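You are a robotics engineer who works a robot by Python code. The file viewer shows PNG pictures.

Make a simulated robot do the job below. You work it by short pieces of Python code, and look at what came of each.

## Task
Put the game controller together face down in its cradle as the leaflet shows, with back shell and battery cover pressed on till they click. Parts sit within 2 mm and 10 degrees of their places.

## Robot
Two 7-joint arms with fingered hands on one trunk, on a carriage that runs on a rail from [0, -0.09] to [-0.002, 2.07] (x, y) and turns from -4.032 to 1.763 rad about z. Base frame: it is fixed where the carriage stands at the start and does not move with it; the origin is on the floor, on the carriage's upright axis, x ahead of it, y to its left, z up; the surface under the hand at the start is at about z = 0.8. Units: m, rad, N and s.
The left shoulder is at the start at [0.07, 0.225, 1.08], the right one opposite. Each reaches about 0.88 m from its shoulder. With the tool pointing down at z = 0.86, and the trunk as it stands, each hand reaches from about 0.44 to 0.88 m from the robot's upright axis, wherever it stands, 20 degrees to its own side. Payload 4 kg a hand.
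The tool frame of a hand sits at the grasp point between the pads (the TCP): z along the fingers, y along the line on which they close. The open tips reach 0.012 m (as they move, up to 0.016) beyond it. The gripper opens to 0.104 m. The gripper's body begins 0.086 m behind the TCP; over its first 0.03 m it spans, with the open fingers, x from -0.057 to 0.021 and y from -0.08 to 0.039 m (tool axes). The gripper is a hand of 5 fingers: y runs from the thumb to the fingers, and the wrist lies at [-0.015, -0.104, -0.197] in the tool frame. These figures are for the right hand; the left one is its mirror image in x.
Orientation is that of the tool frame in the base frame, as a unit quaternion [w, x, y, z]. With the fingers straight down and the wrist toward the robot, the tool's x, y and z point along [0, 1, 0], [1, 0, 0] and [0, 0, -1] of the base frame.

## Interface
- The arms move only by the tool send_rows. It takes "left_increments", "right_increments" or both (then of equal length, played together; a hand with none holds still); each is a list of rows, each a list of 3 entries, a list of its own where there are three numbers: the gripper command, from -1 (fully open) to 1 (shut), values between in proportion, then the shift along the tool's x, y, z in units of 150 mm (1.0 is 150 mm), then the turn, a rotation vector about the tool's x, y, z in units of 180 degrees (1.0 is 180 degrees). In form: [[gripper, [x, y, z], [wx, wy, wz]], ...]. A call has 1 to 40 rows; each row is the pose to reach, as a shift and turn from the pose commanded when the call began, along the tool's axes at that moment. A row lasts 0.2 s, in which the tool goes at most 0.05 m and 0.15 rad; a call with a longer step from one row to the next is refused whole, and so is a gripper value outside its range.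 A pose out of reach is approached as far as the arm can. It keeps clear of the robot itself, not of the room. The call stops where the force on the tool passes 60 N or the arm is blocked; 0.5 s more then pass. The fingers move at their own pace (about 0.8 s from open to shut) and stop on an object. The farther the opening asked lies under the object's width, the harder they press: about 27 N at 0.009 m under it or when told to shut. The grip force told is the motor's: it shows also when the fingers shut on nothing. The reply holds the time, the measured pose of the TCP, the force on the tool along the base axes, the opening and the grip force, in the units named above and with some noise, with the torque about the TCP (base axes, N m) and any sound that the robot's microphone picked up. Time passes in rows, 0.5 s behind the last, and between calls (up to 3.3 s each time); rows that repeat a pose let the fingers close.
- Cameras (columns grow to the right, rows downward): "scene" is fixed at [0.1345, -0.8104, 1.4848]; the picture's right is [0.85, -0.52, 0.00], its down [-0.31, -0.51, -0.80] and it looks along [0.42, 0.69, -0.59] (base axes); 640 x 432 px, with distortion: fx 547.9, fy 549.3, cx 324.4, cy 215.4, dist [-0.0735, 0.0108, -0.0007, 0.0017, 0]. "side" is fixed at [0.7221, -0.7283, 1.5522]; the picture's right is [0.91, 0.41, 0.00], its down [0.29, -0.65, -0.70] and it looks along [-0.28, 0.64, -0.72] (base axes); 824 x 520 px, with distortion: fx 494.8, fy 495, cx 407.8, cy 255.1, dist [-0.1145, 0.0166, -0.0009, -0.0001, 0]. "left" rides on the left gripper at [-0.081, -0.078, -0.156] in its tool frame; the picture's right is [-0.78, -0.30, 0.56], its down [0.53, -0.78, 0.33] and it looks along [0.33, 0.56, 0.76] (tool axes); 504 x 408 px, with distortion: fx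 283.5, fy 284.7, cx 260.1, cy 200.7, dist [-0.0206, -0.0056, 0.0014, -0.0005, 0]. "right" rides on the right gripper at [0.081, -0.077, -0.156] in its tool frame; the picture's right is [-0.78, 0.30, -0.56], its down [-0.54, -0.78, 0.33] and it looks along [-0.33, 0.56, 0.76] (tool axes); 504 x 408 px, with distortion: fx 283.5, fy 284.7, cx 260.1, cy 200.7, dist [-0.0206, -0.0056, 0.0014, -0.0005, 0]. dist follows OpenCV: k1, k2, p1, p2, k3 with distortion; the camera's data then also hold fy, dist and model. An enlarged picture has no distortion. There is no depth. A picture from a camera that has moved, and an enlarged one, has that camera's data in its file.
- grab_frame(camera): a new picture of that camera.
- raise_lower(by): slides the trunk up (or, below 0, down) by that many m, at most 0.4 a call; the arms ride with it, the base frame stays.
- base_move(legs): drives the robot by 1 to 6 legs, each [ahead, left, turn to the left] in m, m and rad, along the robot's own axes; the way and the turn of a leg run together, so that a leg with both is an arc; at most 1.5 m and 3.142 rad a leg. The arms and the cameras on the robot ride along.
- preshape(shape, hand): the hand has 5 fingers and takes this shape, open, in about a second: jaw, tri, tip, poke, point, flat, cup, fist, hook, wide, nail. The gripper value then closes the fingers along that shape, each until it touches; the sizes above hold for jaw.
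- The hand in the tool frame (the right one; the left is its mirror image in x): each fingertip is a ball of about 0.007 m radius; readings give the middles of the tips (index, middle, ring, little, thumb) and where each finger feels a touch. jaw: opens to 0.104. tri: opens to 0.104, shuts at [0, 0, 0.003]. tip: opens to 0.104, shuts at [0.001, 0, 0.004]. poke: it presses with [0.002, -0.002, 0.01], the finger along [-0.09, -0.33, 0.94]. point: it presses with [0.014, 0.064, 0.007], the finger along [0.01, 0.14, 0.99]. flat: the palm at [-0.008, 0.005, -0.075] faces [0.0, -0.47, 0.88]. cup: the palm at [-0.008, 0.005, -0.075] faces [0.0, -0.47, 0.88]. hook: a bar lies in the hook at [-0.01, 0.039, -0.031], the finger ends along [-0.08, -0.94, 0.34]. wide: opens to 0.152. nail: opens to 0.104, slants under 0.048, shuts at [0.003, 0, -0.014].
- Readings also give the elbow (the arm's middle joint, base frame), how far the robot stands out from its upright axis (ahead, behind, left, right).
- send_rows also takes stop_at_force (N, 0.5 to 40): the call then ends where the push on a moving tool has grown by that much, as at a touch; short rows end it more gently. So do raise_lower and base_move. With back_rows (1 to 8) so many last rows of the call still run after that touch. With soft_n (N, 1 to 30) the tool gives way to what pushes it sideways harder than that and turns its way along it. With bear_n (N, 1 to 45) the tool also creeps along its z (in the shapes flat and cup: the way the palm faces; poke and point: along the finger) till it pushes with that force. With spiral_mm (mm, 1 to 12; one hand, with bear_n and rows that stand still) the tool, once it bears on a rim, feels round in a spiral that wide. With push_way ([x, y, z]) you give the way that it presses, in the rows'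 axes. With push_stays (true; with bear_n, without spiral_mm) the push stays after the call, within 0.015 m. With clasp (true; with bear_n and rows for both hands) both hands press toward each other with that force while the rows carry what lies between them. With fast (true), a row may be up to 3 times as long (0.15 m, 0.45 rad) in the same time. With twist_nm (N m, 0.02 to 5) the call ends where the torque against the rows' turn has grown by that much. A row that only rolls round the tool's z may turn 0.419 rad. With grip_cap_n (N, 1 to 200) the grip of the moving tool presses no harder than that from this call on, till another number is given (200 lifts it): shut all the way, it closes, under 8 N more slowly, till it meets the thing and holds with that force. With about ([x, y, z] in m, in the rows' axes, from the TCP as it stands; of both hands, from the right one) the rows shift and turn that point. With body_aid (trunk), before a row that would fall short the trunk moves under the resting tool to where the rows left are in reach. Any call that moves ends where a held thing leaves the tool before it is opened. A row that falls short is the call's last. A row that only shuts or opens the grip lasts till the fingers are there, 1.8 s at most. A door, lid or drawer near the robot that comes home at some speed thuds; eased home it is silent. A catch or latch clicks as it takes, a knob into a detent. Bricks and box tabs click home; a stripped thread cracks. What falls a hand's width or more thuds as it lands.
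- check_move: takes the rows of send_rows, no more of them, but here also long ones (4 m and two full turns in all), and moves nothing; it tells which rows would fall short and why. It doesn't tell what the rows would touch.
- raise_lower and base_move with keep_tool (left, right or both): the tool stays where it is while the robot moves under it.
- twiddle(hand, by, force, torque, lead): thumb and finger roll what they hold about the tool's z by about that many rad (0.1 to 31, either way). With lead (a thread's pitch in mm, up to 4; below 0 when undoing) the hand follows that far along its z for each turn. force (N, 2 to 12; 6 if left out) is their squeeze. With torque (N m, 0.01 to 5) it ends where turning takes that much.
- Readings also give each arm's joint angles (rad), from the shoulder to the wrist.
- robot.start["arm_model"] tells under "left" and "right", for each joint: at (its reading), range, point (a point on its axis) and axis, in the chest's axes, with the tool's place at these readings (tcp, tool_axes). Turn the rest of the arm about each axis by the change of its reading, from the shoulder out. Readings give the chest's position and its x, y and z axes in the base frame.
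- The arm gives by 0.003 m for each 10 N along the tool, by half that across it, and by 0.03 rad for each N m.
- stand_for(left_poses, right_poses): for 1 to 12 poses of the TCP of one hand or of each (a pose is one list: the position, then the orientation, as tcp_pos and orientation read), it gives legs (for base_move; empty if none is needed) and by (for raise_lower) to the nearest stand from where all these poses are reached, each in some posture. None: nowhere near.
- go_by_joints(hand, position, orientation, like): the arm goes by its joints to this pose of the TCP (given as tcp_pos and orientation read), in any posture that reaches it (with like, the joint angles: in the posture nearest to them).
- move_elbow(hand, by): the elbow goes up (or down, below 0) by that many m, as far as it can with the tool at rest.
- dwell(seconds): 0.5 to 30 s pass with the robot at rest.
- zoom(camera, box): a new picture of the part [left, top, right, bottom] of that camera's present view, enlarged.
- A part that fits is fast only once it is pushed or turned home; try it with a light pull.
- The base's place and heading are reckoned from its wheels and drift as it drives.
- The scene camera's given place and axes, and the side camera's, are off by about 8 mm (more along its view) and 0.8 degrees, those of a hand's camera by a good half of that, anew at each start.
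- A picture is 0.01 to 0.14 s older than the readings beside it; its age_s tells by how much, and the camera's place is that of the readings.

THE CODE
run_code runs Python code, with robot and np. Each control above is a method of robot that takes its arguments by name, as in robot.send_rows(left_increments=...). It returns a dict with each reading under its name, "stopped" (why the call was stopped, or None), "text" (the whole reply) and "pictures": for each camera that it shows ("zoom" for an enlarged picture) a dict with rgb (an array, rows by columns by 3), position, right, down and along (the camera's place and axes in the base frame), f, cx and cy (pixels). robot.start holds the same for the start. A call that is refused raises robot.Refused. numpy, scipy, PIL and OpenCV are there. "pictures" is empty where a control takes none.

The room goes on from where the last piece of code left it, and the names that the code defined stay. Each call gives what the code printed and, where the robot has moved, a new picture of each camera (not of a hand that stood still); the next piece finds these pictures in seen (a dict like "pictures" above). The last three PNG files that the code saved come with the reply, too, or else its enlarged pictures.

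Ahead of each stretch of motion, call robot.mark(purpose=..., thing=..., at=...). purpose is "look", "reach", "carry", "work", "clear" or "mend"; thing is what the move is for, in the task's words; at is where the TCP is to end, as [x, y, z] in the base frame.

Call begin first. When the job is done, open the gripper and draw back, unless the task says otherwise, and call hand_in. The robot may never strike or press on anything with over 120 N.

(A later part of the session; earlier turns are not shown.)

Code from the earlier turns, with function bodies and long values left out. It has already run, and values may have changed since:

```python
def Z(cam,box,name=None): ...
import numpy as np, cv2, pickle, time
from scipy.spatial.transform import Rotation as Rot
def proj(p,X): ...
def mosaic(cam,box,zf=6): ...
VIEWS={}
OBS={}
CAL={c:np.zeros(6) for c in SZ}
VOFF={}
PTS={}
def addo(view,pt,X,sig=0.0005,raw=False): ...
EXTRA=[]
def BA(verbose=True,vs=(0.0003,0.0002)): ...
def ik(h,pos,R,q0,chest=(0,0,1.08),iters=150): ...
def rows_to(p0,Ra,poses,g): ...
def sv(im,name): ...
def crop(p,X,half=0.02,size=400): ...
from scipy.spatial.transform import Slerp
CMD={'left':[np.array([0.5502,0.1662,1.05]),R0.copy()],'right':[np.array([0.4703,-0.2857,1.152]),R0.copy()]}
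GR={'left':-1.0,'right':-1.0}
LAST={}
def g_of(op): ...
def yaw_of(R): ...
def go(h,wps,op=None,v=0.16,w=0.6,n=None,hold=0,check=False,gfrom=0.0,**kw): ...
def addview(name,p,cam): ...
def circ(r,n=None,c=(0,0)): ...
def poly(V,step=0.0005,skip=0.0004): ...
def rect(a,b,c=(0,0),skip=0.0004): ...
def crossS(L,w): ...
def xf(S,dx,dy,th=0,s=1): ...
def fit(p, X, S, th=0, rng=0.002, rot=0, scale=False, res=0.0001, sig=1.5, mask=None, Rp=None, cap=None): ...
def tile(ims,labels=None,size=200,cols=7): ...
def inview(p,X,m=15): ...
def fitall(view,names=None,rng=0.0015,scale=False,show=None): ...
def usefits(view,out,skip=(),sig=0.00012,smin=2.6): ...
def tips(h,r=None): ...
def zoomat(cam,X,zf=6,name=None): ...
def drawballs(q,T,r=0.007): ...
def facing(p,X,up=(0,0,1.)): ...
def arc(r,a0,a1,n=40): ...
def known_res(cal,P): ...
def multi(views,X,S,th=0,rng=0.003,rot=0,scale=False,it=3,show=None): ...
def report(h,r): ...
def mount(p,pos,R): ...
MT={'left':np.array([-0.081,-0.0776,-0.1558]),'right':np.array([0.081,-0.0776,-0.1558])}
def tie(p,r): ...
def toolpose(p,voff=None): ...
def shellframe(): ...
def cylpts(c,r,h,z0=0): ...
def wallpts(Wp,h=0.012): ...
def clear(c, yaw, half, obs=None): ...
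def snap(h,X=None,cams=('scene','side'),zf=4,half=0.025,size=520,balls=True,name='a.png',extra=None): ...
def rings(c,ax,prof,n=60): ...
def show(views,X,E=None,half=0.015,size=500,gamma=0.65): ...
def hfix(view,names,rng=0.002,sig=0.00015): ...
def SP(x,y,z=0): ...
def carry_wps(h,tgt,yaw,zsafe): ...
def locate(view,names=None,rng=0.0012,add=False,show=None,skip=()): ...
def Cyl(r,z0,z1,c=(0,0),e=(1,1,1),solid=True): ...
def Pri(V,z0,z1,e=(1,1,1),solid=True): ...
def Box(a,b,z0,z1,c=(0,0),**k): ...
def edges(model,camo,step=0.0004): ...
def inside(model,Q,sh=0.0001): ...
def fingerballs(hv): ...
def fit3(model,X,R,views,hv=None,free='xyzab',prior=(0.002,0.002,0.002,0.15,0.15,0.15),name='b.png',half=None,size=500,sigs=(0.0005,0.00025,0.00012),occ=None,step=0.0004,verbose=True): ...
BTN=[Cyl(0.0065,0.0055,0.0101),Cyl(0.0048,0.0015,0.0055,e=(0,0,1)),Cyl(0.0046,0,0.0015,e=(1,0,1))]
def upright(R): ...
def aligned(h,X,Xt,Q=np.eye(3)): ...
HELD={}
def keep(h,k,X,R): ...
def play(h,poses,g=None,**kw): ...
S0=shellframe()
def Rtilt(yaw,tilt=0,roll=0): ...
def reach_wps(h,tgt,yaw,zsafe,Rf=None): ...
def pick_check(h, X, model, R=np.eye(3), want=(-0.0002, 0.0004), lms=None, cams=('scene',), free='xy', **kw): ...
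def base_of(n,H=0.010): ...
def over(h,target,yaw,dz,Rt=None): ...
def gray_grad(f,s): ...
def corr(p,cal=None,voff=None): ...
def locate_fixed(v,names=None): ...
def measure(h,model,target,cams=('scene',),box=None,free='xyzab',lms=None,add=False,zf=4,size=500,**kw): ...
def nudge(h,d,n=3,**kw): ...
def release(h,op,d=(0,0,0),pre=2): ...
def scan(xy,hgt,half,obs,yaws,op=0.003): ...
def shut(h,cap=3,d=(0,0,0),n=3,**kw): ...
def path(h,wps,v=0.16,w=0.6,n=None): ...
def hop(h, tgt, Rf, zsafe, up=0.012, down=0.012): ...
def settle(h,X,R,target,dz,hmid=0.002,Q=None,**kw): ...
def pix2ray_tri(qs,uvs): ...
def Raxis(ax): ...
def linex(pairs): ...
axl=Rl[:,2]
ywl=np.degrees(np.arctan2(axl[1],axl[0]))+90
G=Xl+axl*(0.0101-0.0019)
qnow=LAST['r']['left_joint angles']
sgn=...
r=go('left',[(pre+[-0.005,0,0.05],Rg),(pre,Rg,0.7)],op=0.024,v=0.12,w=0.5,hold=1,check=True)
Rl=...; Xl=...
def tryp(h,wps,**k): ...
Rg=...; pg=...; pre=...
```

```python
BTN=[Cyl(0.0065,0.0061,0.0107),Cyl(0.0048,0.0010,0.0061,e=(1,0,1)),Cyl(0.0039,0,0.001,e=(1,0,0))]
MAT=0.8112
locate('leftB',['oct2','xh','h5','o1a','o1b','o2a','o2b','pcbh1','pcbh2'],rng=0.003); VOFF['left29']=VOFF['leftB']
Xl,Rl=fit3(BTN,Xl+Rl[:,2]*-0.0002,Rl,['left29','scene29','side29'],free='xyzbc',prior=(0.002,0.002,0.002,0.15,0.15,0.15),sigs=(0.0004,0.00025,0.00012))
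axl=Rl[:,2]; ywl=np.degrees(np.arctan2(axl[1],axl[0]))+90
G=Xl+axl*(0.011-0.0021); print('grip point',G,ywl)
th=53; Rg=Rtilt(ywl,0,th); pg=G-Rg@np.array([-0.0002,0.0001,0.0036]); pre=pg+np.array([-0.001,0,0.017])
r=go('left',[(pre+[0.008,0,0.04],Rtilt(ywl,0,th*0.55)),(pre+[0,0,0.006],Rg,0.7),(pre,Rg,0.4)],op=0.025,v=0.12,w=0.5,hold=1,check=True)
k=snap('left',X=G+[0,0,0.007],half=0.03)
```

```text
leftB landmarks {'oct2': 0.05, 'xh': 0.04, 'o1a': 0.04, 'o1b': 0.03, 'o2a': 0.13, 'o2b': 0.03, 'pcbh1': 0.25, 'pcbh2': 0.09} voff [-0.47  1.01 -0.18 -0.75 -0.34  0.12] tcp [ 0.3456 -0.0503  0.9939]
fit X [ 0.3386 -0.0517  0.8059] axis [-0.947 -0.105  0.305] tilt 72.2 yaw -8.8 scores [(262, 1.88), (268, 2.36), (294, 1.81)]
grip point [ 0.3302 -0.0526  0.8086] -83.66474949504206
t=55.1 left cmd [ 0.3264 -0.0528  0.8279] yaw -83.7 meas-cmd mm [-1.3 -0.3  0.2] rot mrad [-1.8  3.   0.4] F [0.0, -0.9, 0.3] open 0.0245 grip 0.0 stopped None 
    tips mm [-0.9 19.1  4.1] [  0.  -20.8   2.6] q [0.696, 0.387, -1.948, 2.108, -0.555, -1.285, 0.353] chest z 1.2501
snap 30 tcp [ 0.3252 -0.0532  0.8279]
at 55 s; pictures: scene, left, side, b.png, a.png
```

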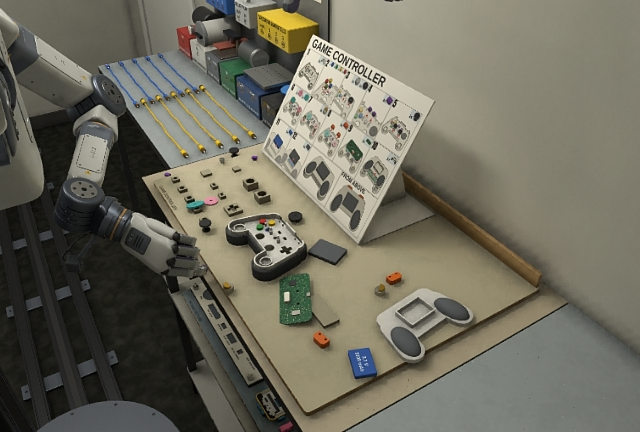

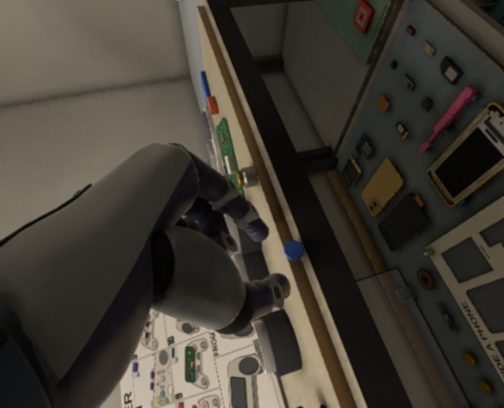

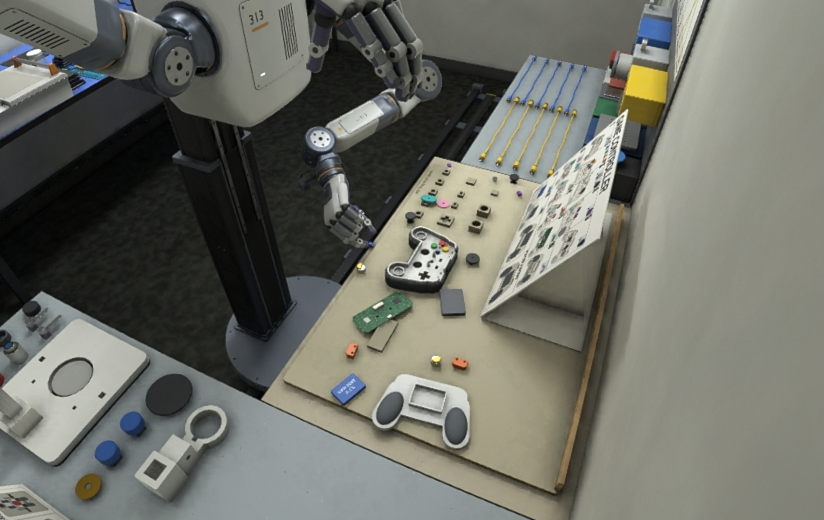

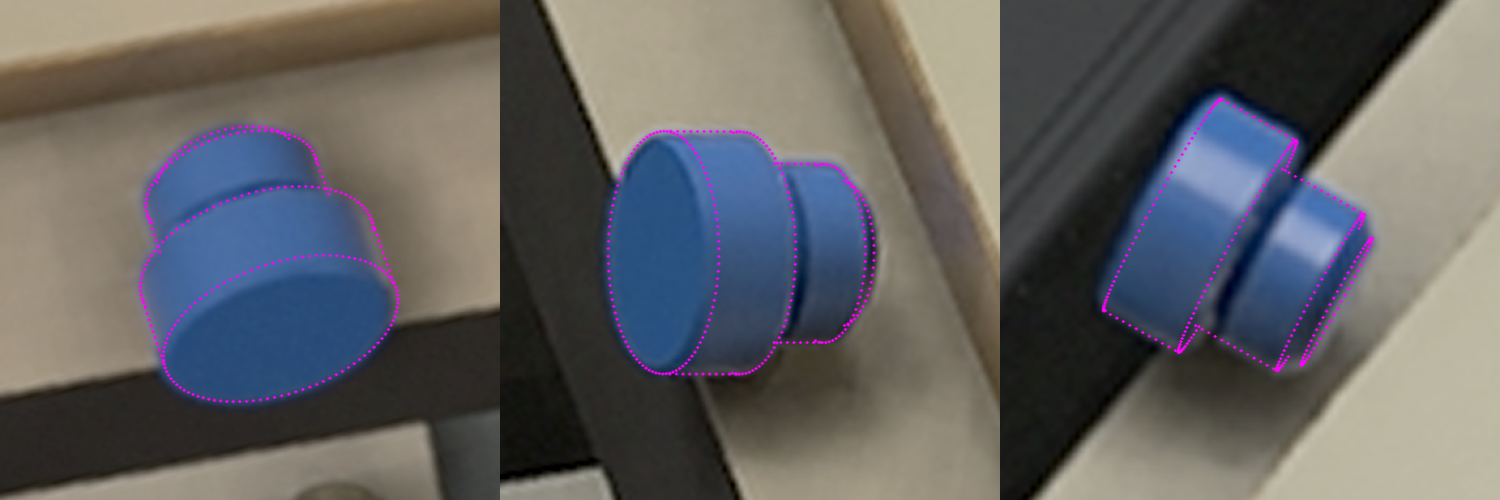

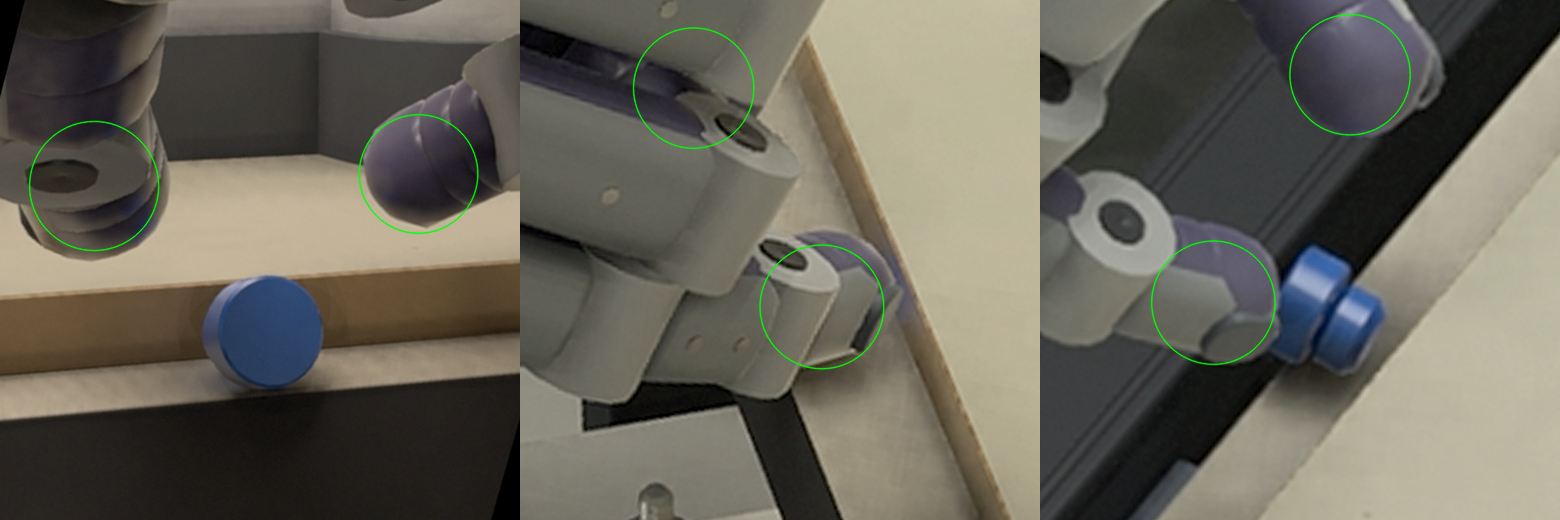

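```python
topb=Xl+axl*0.0108
Rpl=Rl
for v in ['scene29','side29','left29','left30']:
    if v=='side29':
        addo(v,'btop',topb,0.0003); continue
    o=fit(VIEWS[v],topb,circ(0.0062),rng=0.002,Rp=Rl); print(v,(o['X']-topb)*1e3,o['score']); addo(v,'btop',o['X'],0.00025)
    if v=='left30': sv(o['ov'],'a.png')
addview('leftBx',VIEWS['leftB'].copy(),'left')
OBS[('leftB','btop')]=tuple(proj(corr(VIEWS['leftB']),fit(VIEWS['leftB'],topb,circ(0.0062),rng=0.002,Rp=Rl)['X'])[0])+(1.0,); OBS.pop(('left29','btop'))
locate('leftB',['oct2','xh','o1a','o1b','o2a','o2b'],rng=0.001,add=True)
locate('rightB',['o1a','o1b','o2a','o2b','pcbh1','pcbh2'],rng=0.003,add=True)
t,Rt=toolpose(VIEWS['left30']); T=t+VIEWS['left30']['tips']@Rt.T; c0=(T[0]+T[4])/2
Rp=facing(VIEWS['side30'],c0); addo('side30','tip30',c0+12/8.67e3*Rp[:,0]-13.5/8.67e3*Rp[:,1],0.0005)
Rp=facing(VIEWS['scene30'],c0); addo('scene30','tip30',c0+12/8.67e3*Rp[:,0]-13/8.67e3*Rp[:,1],0.0007)
TIPS=[('tip2','left2'),('tip30','left30')]
def tip_res(cal,P):
    e=[]
    for n,v in TIPS:
        p=VIEWS[v]; tm=(p['tips'][0]+p['tips'][4])/2; e.append(p['Rt'].T@(P[n]-p['tcp'])-tm)
    e=np.array(e); dl=e[:,2].mean(); LAST['delta']=dl; e[:,2]-=dl
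    return np.r_[e.ravel()/0.0007,(dl-0.001)/0.0012]
EXTRA[:]=[tip_res]
oldS=S0.copy(); oldB=None
BA(vs=(0.0008,0.0005)); print('delta',LAST['delta']); S0=shellframe(); print(S0,S0-oldS,PTS['red'],PTS['pink'],PTS['btop'],topb)
```

```text
scene29 [-0.2391  0.5392 -0.556 ] 2.7395581775455278
left29 [-0.257   0.1133 -0.7584] 2.480401700984861
left30 [-0.4197 -0.7351 -1.5555] 3.2674303675385468
leftB landmarks {'oct2': 0.07, 'xh': 0.08, 'o1a': 0.04, 'o1b': 0.03, 'o2a': 0.08, 'o2b': 0.02} voff [-0.35  0.99 -0.15 -0.77 -0.38  0.16] tcp [ 0.3456 -0.0504  0.9939]
rightB landmarks {'o1a': 0.06, 'o1b': 0.09, 'o2a': 0.04, 'o2b': 0.01, 'pcbh1': 0.28, 'pcbh2': 0.17} voff [-0.85  0.22 -1.46 -0.25 -0.7   0.19] tcp [ 0.4701 -0.2864  1.3218]
scene rot mrad [ 0.9 -2.1  2. ] t mm [-3.32  0.09  4.89] sd [1.5 1.5 1.8 1.6 1.6 1.8]
side rot mrad [-7.7  1.6  3.3] t mm [-0.04 -3.09  1.18] sd [1.5 1.7 1.9 2.  1.7 1.9]
left rot mrad [-1.5  1.4 -1.2] t mm [-0.84 -0.06  6.12] sd [1.4 1.5 1.4 0.6 0.6 0.7]
right rot mrad [ 8.1 -6.7  8.4] t mm [ 1.88  3.64 11.12] sd [2.3 2.4 2.1 1.5 1.5 1.1]
scene0 30 rms 0.32 bad [] 
side0 31 rms 0.27 bad [] 
left1 21 rms 0.25 bad [] [-0.07 -0.22  0.96  0.7  -0.33  0.09]
left0 8 rms 0.21 bad [] [ 0.24  0.08 -0.39 -0.25  0.3  -0.29]
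right0 5 rms 0.22 bad [] [-0.04  0.07  0.65  0.08  0.05 -0.16]
left2 8 rms 0.31 bad [] [ 0.21 -0.21  0.07 -0.26 -0.16 -0.11]
scene2 1 rms 0.65 bad [] 
side2 1 rms 0.29 bad [] 
left10m 11 rms 0.26 bad [] [ 0.21 -0.17 -0.37  0.21  0.22 -0.01]
left11 7 rms 0.37 bad [] [-0.01  0.12 -0.36  0.02  0.34  0.05]
left21m 8 rms 0.17 bad [] [-0.18  0.01  0.33  0.04 -0.08  0.11]
scene29 1 rms 0.16 bad [] 
side29 1 rms 0.35 bad [] 
left30 1 rms 0.15 bad [] [ 0.01 -0.01  0.    0.09  0.16  0.12]
leftB 7 rms 0.18 bad [] [-0.34  0.38 -0.28 -0.54 -0.31  0.11]
rightB 6 rms 0.38 bad [] [-0.25  0.05 -0.63 -0.09 -0.2   0.07]
side30 1 rms 0.61 bad [] 
scene30 1 rms 0.49 bad [] 
pt sd mm [0.48 0.55 0.72]
delta 0.001706176827773869
[ 0.48   -0.0638  0.8271] [ 0.     -0.0003 -0.0021] [0.576  0.0883 0.8198] [0.4278 0.1383 0.8115] [ 0.3281 -0.0529  0.8067] [ 0.3284 -0.0528  0.8091]
at 55 s; pictures: a.png
```

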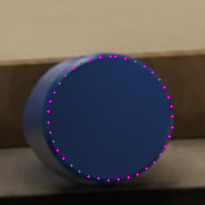

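```python
EXTRA[:]=[tip_res,lambda cal,P: np.array([(P['red'][2]-0.8207)/0.0002])]
BA(False,vs=(0.0008,0.0005)); print('delta',LAST['delta'],CAL['left']*1e3,VOFF['left30']*1e3); S0=shellframe(); print(S0,PTS['red'],PTS['pink'],PTS['btop'])
MAT=0.810
Xl=PTS['btop']-axl*0.0108
t,Rt=toolpose(VIEWS['left30']); G=Xl+axl*(0.011-0.0023); print('G in tool now',Rt.T@(G-t)*1e3,'tcp',t,'tip30',PTS['tip30'])
want=np.array([-0.0004,0.0,0.0034]); dmove=G-(t+Rt@want); print('move',dmove*1e3)
p,R=CMD['left']; dmove[2]+=0.0006
r=go('left',[(p+dmove*[1,1,0.45],R,0.5),(p+dmove*[1,1,0.85],R,0.5),(p+dmove,R,0.6)],v=0.02,hold=1,stop_at_force=2.0)
def tipview(h,X,model,Xm,Rm,cams=('scene','side'),half=0.022):
    k=snap(h,X=X,half=half,cams=cams,zf=5); hv=h+str(k)
    Xh,_=fit3(model,Xm,Rm,[hv],hv=hv,free='yz',name='b.png')
    return k,Xh
k,Xh=tipview('left',G,BTN,Xl,Rl)
t,Rt=toolpose(VIEWS['left%d'%k]); print('seen-known',(Xh-Xl)*1e3,'grip point in tool',Rt.T@(Xh+axl*0.0087-t)*1e3)
```

```text
delta 0.0013366207604156956 [-1.4647  1.9687 -1.079  -1.1014 -0.1798  5.5586] [ 0.0138 -0.0102  0.0017  0.155   0.2559  0.2671]
[ 0.4799 -0.0638  0.8278] [0.5759 0.0884 0.8207] [0.4277 0.1384 0.8122] [ 0.3281 -0.0528  0.8072]
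G in tool now [-14.3435   0.0603  16.7956] tcp [ 0.3254 -0.053   0.8281] tip30 [ 0.3288 -0.0517  0.8252]
move [  2.2393   0.1002 -19.2052]
t=57.3 left cmd [ 0.3287 -0.0527  0.8093] yaw -83.7 meas-cmd mm [-0.6 -0.4  0.3] rot mrad [-1.8  3.   0.4] F [-0.5, -0.2, 1.7] open 0.0245 grip 0.2 stopped None 
    tips mm [ 0.2 18.3  4.7] [  0.  -20.8   2.6] q [0.675, 0.387, -1.951, 2.053, -0.585, -1.244, 0.382] chest z 1.2501
    >> left_touch: [[-0.004, 0.0217, 0.0113], -, -, -, [-0.0034, -0.0244, 0.012]]
snap 31 tcp [ 0.3279 -0.0531  0.8094]
fit X [ 0.3383 -0.0512  0.8035] axis [-0.947 -0.105  0.305] tilt 72.2 yaw -8.8 scores [(199, 3.46)]
seen-known [ 0.      0.5505 -0.4175] grip point in tool [-1.2131 -0.8404  3.8248]
at 57 s; pictures: scene, left, side, a.png, b.png
```

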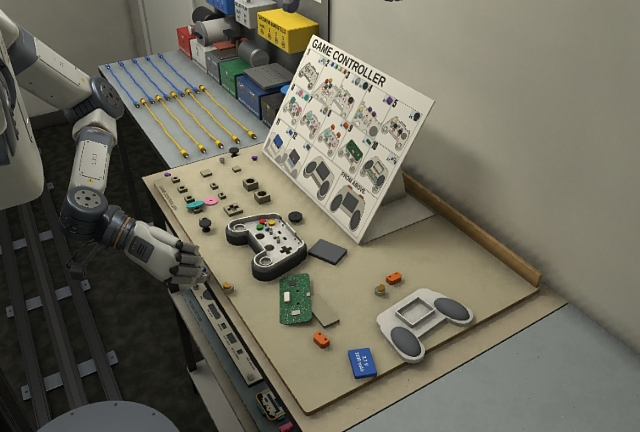

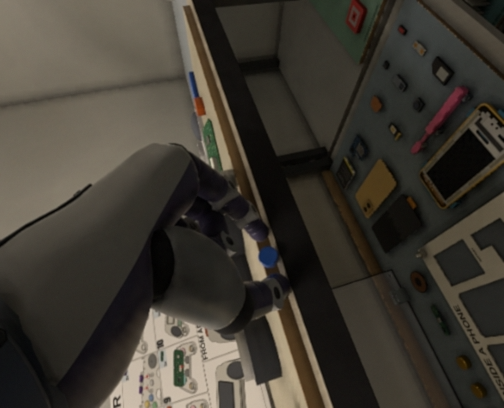

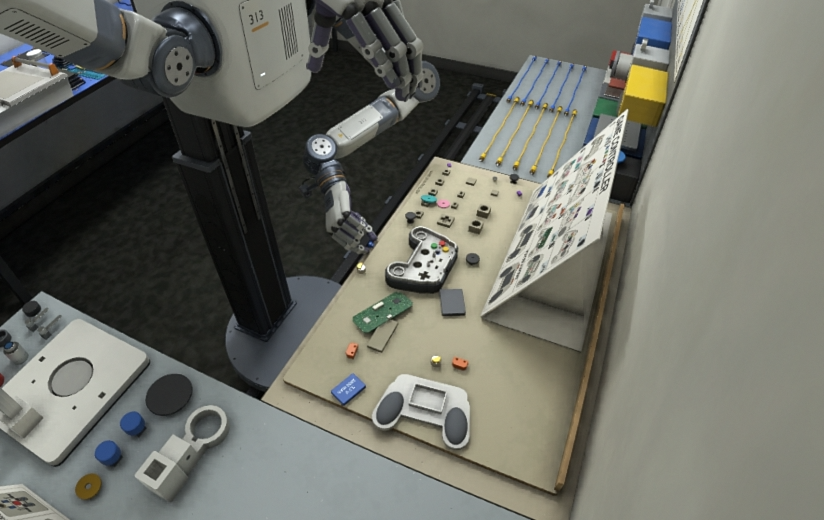

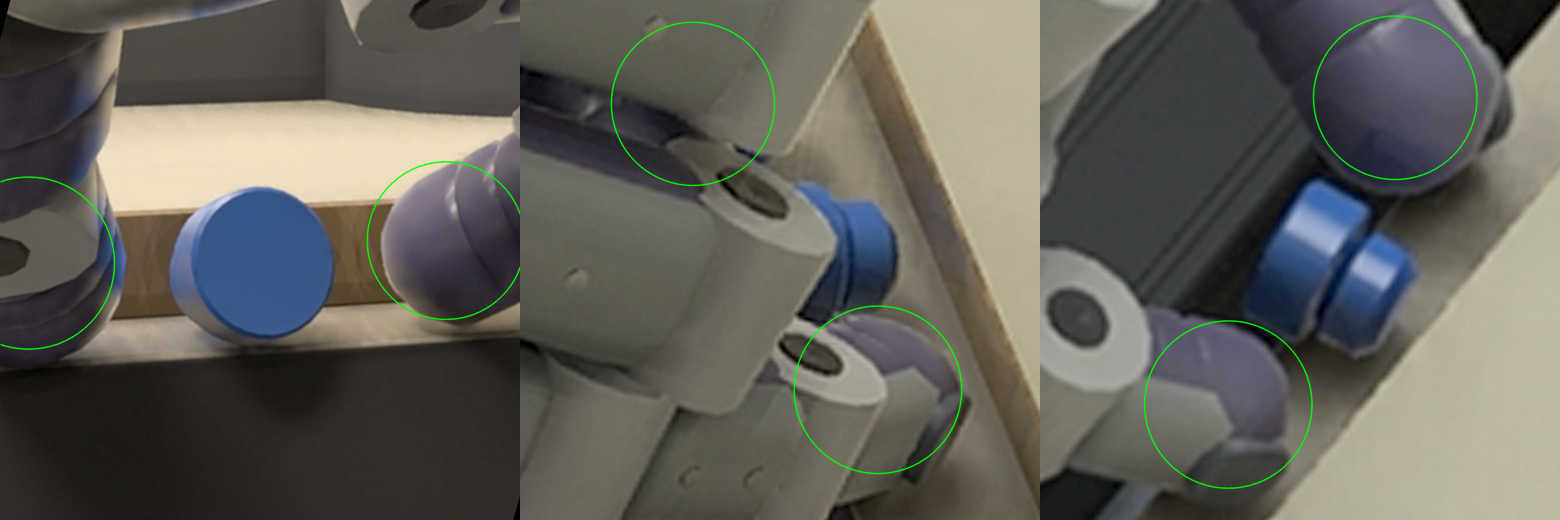

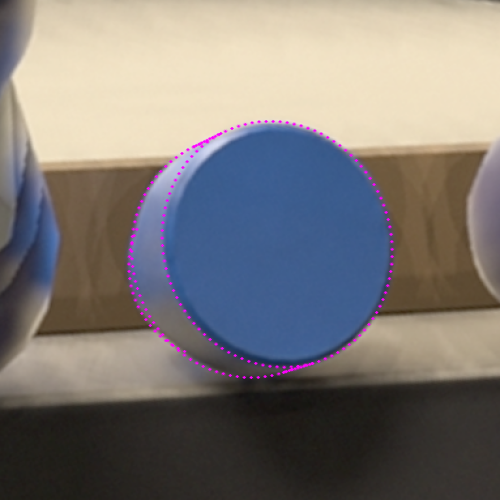

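```python
p,R=CMD['left']; q=p+np.array([-0.0002,0.0002,0.0006])
r=play('left',[(q,R)]*3,[GR['left'],GR['left'],g_of(0.019)],grip_cap_n=1)
k=snap('left',X=G,half=0.02,cams=('side',),zf=5,balls=False,size=650)
```

```text
t=58.7 left cmd [ 0.3285 -0.0525  0.8099] yaw -83.7 meas-cmd mm [-0.7  1.2  1.1] rot mrad [ 0.8  3.2 -0.5] F [-0.4, 0.8, 0.0] open 0.0204 grip 0.1 stopped None 
    tips mm [ 0.3 17.1  4.3] [  0.7 -18.3   3.1] q [0.677, 0.389, -1.951, 2.054, -0.583, -1.244, 0.382] chest z 1.2501
    >> left_mean force: [-0.11, 0.1, 0.71] | right_mean force: [0.03, 0.41, 0.0]
snap 32 tcp [ 0.3279 -0.0516  0.8106]
at 59 s; pictures: scene, left, side, a.png
```

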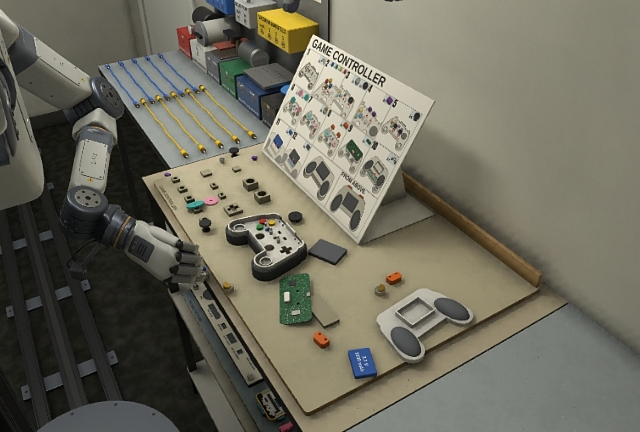

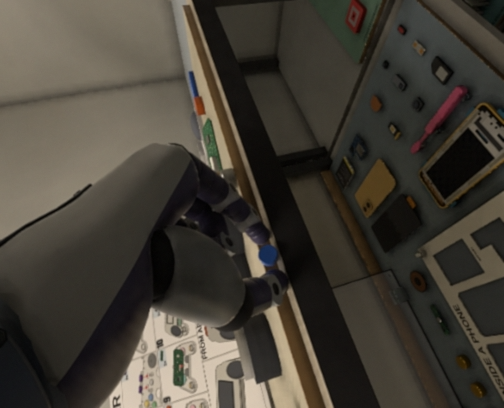

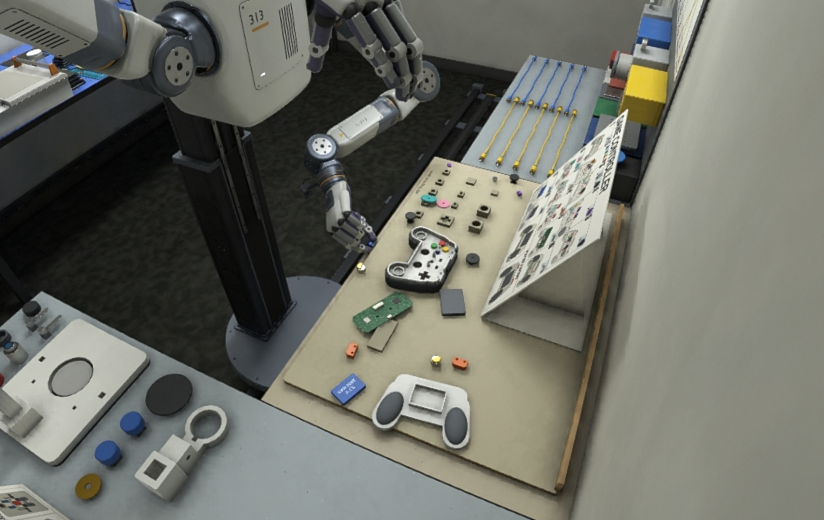

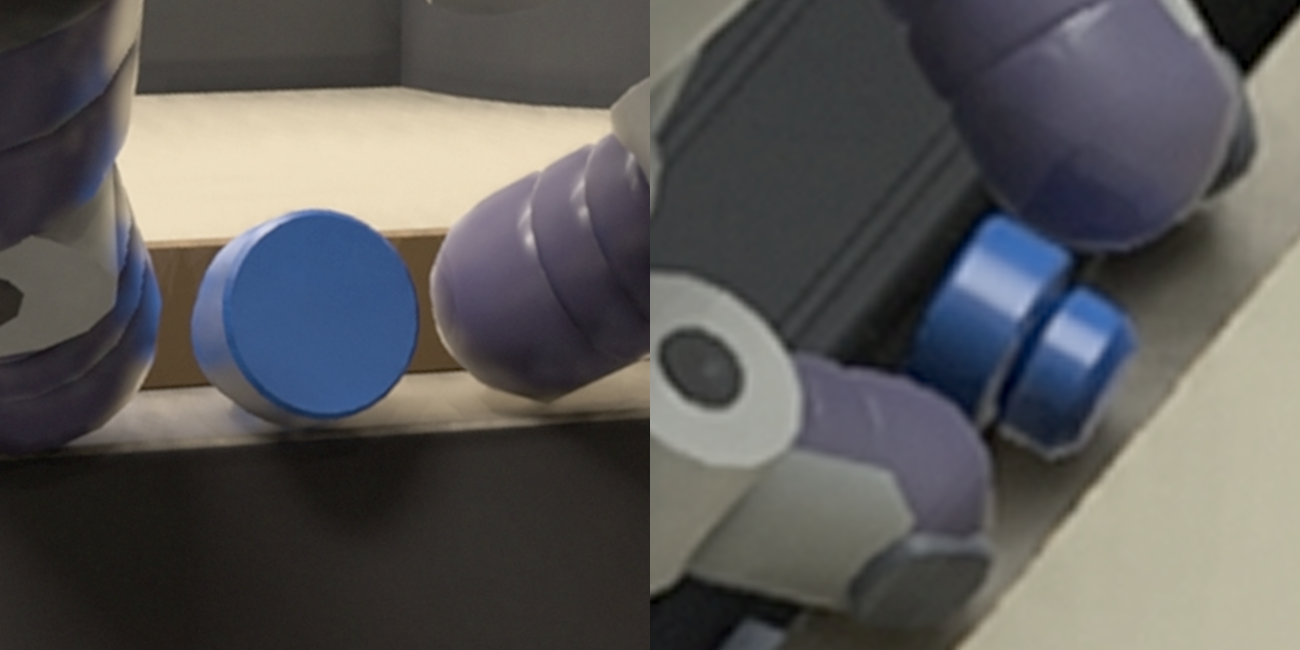

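```python
p,R=CMD['left']; q=p+np.array([0.0,-0.0006,0.0])
r=play('left',[(q,R)]*3,[GR['left'],GR['left'],1.0],grip_cap_n=1)
k=snap('left',X=G,half=0.02,cams=('side',),zf=5,balls=False,size=650)
```

```text
t=60.1 left cmd [ 0.3285 -0.0531  0.8099] yaw -83.7 meas-cmd mm [-0.6  0.5  0. ] rot mrad [-1.8  3.   0.4] F [-0.6, -0.7, 0.5] open 0.0124 grip 0.8 stopped None 
    tips mm [-1.2 11.7  4.4] [ -0.4 -13.    2.4] q [0.675, 0.387, -1.951, 2.054, -0.585, -1.244, 0.38] chest z 1.2501
    >> left_mean force: [-0.02, -0.13, 0.41] | left_touch: [[-0.0015, 0.0094, 0.0068], -, -, -, [-0.0002, -0.006, 0.0027]] | right_mean force: [-0.08, -0.01, -0.17]
snap 33 tcp [ 0.3278 -0.0528  0.8098]
at 60 s; pictures: scene, left, side, a.png
```

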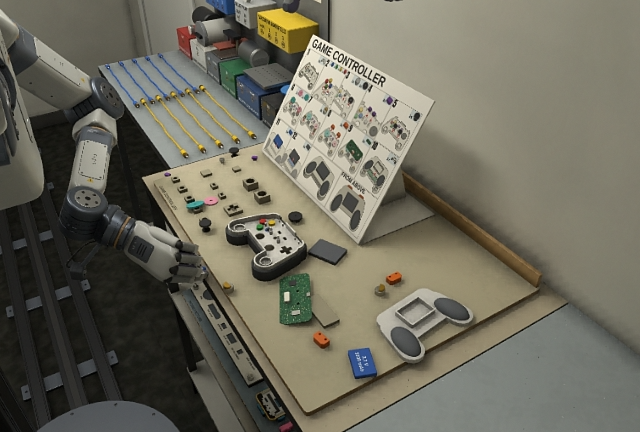

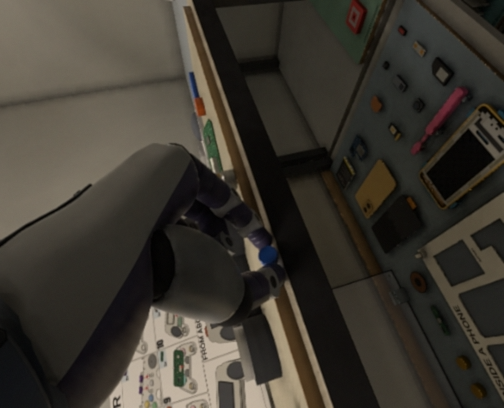

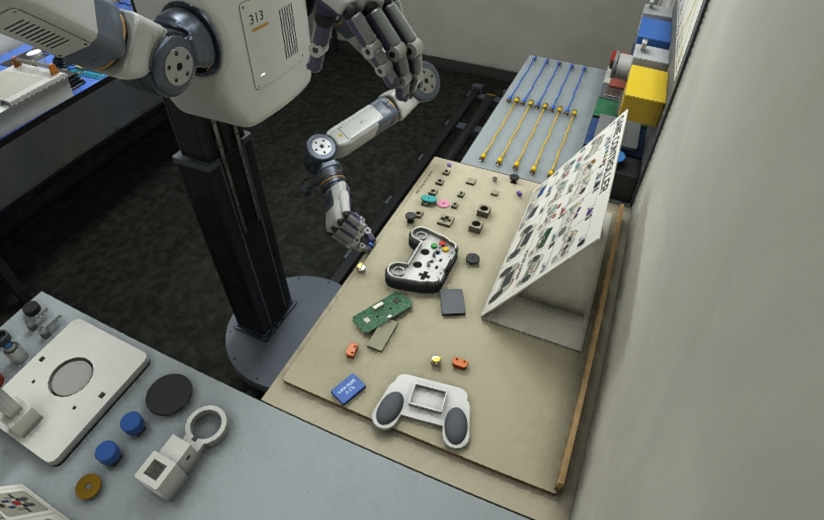

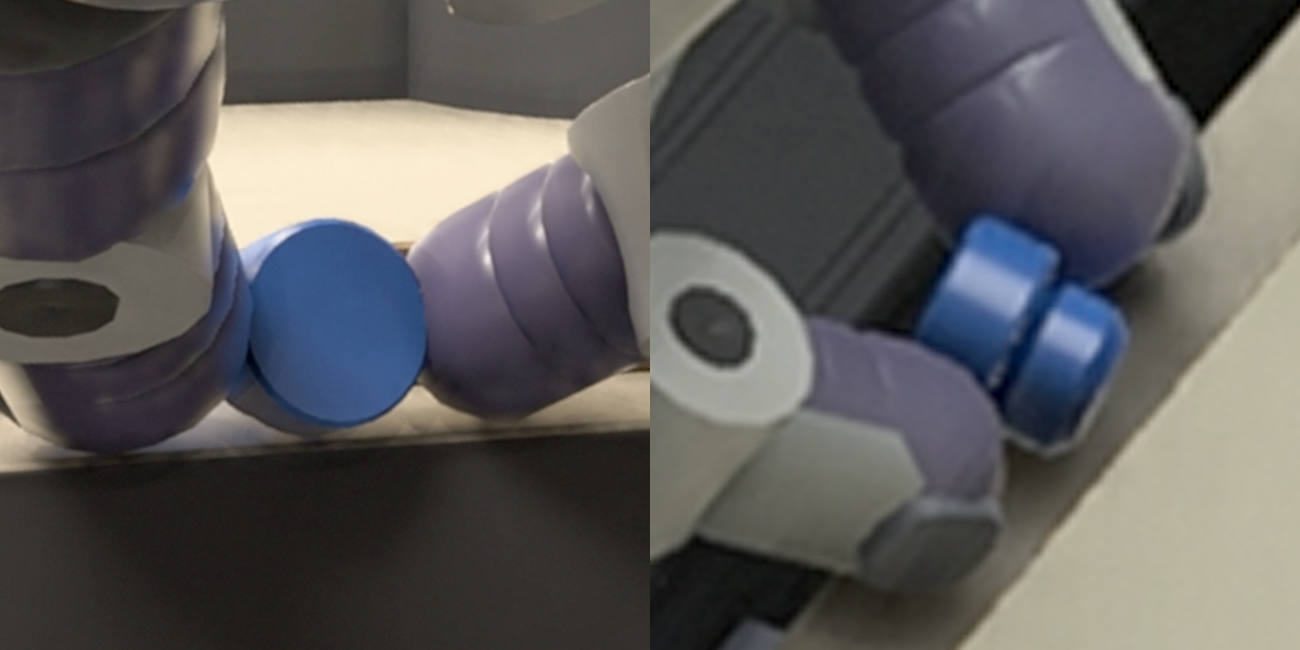

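```python
p,R=CMD['left']
r=play('left',[(p+[0.0003,0,0.0005],R),(p+[0.0012,0,0.0012],R),(p+[0.002,0,0.002],R),(p+[0.002,0,0.002],R)],1.0,grip_cap_n=2.5)
k=snap('left',X=G+[0.002,0,0.002],half=0.02,cams=('side',),zf=5,balls=False,size=650)
```

```text
t=61.0 left cmd [ 0.3305 -0.0531  0.8119] yaw -83.7 meas-cmd mm [ 0.5 -0.6  0.6] rot mrad [ 0.8  3.2 -0.5] F [0.0, -0.5, 0.9] open 0.0121 grip 1.8 stopped None 
    tips mm [-1.2 11.7  4.4] [  0.2 -13.3   3.1] q [0.681, 0.389, -1.946, 2.056, -0.574, -1.243, 0.377] chest z 1.2501
    >> left_touch: [[-0.0005, 0.0064, 0.0042], -, -, -, [-0.0004, -0.0062, 0.0023]]
snap 34 tcp [ 0.3308 -0.0535  0.8123]
at 61 s; pictures: scene, side, a.png
```

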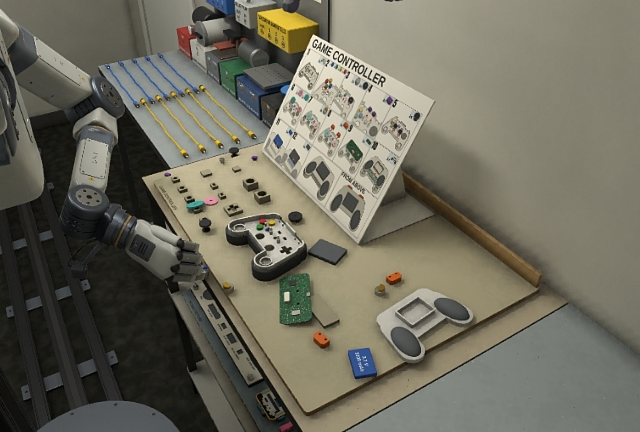

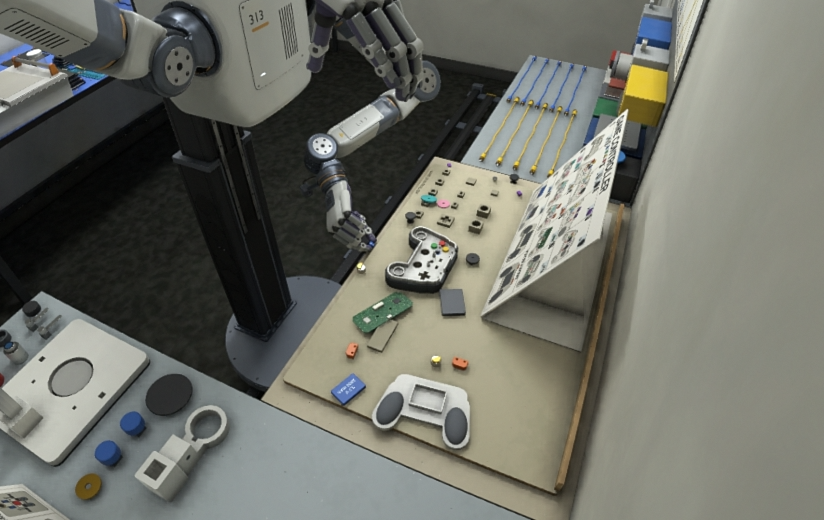

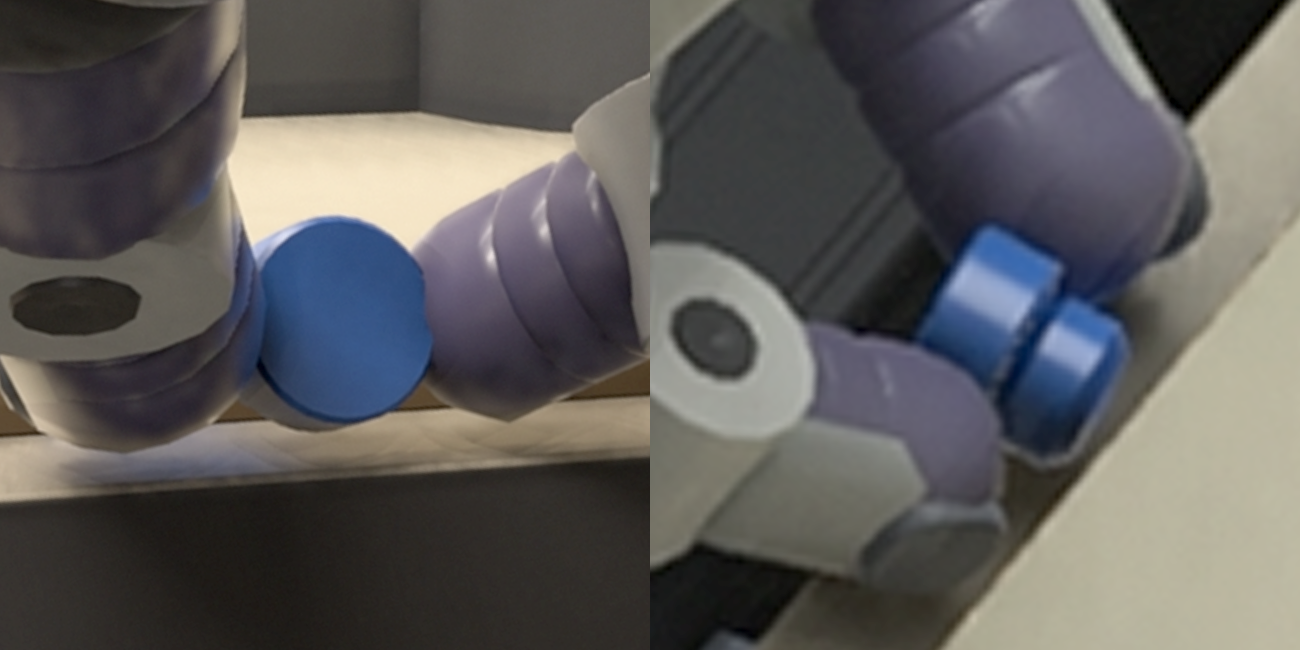

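```python
Xb,Rb=fit3(BTN,Xl+[0.002,0,0.002],Rl,['left34','side34'],hv='left34',free='xyzbc',prior=(0.002,0.002,0.002,0.15,0.15,0.15),sigs=(0.0004,0.00025,0.00012))
keep('left',34,Xb,Rb); a=HELD['left'][1][:,2]; print('in tool',HELD['left'][0]*1e3,'axis',a,'top',(HELD['left'][0]+a*0.011)*1e3)
def level_R(h,yaw):
    # tool orientation with the held part's axis upright and the pinch line at this yaw
    a=HELD[h][1][:,2]; y=np.array([0,1.,0]); y=y-a*(a@y); y/=np.linalg.norm(y)
    A=np.stack([y,np.cross(a,y),a],1); c,s=np.cos(np.radians(yaw)),np.sin(np.radians(yaw))
    return np.array([[c,-s,0],[s,c,0],[0,0,1]])@A.T
Rf=level_R('left',0); hole=SP(0,29); tgt=over('left',hole,0,0.009,Rf); print(Rf,tgt)
p,R=CMD['left']; sl=Slerp([0,1],Rot.from_matrix([R,Rf]))
wps=[(p+[0.001,0,0.016],R,0.6),(np.array([0.36,-0.05,0.852]),sl(0.1).as_matrix(),0.5),(np.array([0.42,-0.043,0.878]),sl(0.5).as_matrix()),(tgt+[-0.004,0,0.026],sl(0.96).as_matrix()),(tgt+[0,0,0.012],Rf,0.4),(tgt,Rf,0.5)]
print(tryp('left',wps,v=0.12,w=0.55))
for q,Rr in path('left',wps,v=0.12,w=0.55)[::2]: print(q,'cam',(q+Rr@MT['left']).round(3),'little',(q+Rr@[0.058,0.0,-0.03]).round(3))
```

```text
fit X [ 0.3404 -0.0519  0.8058] axis [-0.94  -0.107  0.323] tilt 71.1 yaw -8.2 scores [(130, 3.4), (192, 1.87)]
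in tool [ 0.7109 -0.5537 11.6267] axis [-0.3153  0.005  -0.949 ] top [-2.7578 -0.4992  1.188 ]
[[ 0.0016  1.      0.0047]
 [ 0.949   0.     -0.3153]
 [-0.3153  0.005  -0.949 ]] [ 0.4804 -0.0318  0.848 ]
(27, 'every row is in reach')
[ 0.3305 -0.0531  0.8141] cam [0.15  0.005 0.843] little [ 0.341 -0.052  0.878]
[ 0.3309 -0.0531  0.8217] cam [0.15  0.005 0.851] little [ 0.342 -0.052  0.886]
[ 0.3358 -0.0527  0.8342] cam [ 0.154 -0.     0.866] little [ 0.348 -0.049  0.898]
[ 0.3603 -0.05    0.8522] cam [ 0.177 -0.012  0.893] little [ 0.376 -0.04   0.915]
[ 0.3795 -0.0479  0.8634] cam [ 0.197 -0.031  0.92 ] little [ 0.4   -0.029  0.922]
[ 0.398  -0.0459  0.8728] cam [ 0.222 -0.048  0.949] little [ 0.421 -0.016  0.926]
[ 0.4157 -0.0436  0.8778] cam [ 0.251 -0.062  0.974] little [ 0.439 -0.004  0.924]
[ 0.4336 -0.0405  0.8779] cam [ 0.285 -0.07   0.995] little [0.454 0.008 0.916]
[ 0.4519 -0.0365  0.8772] cam [ 0.322 -0.072  1.014] little [0.468 0.019 0.907]
[ 0.467  -0.0332  0.876 ] cam [ 0.359 -0.069  1.03 ] little [0.477 0.028 0.897]
[ 0.4761 -0.0318  0.8741] cam [ 0.389 -0.063  1.042] little [0.479 0.032 0.887]
[ 0.4802 -0.0318  0.8625] cam [ 0.4   -0.06   1.035] little [0.481 0.033 0.873]
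[ 0.4804 -0.0318  0.8536] cam [ 0.402 -0.06   1.027] little [0.48  0.033 0.864]
[ 0.4804 -0.0318  0.848 ] cam [ 0.402 -0.06   1.021] little [0.48  0.033 0.858]
at 61 s; pictures: scene, side, b.png
```

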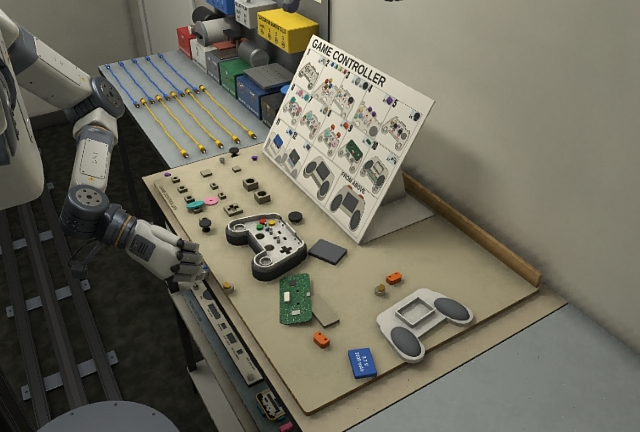

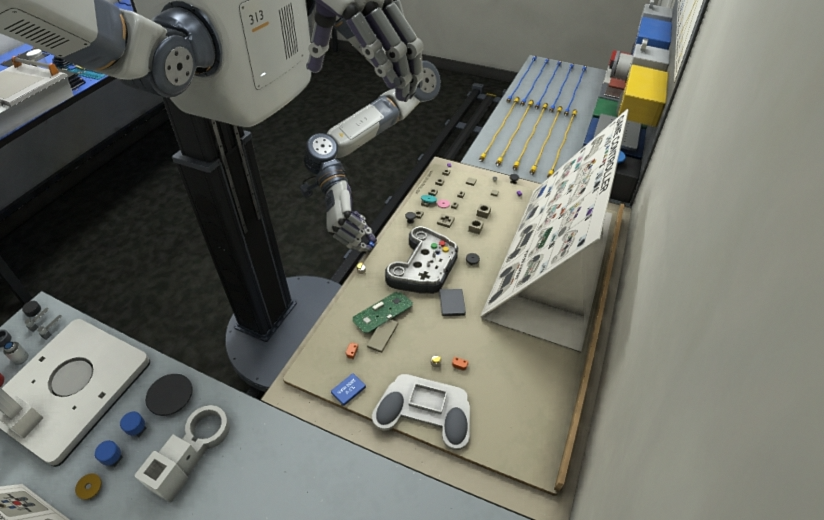

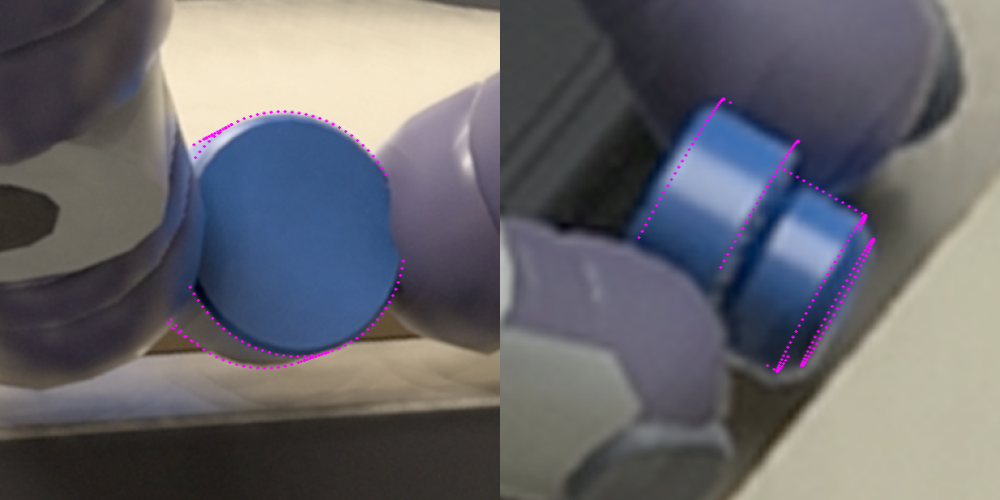

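```python
robot.mark(purpose='carry',thing='blue button',at=[float(v) for v in tgt-[0,0,0.008]])
r=go('left',wps,v=0.12,w=0.55,hold=1)
Xb,Rb=measure('left',BTN,hole,cams=('scene','side'))
```

```text
t=66.8 left cmd [ 0.4804 -0.0318  0.848 ] yaw 0.0 meas-cmd mm [0.3 0.7 0.3] rot mrad [1.4 1.  2.1] F [0.1, -0.2, 0.2] open 0.0125 grip 2.1 stopped None 
    tips mm [-1.2 11.7  4.4] [ -0.9 -14.1   2.9] q [0.487, 0.349, -1.042, 1.901, 0.129, -1.285, 1.253] chest z 1.2502
    >> left_touch: [[-0.0014, 0.0058, 0.0036], -, -, -, [-0.0006, -0.0069, 0.0032]]
left35 landmarks {'s1': 0.15, 's2': 0.09, 'hh': 0.07, 'sl1': 0.15, 'sl2': 0.08, 'cross': 0.06} voff [-0.05  0.11 -0.01 -0.89  0.16  0.1 ] tcp [ 0.4798 -0.0308  0.8481]
scene35 shift [ 0.27 -0.1   0.  ] 4 sd [0.07 0.05]
side35 shift [ 0.31 -0.19  0.  ] 6 sd [0.08 0.03]
fit X [ 0.4798 -0.0338  0.8361] axis [ 0.018 -0.007  1.   ] tilt 1.1 yaw 85.3 scores [(135, 2.77), (187, 2.38), (191, 1.96)]
view 35 part - target mm [-0.15  0.93  8.36] in tool [ 0.83 -0.1  12.35] tcp-cmd [-0.63  1.01  0.09]
at 67 s; pictures: scene, left, side, b.png
```

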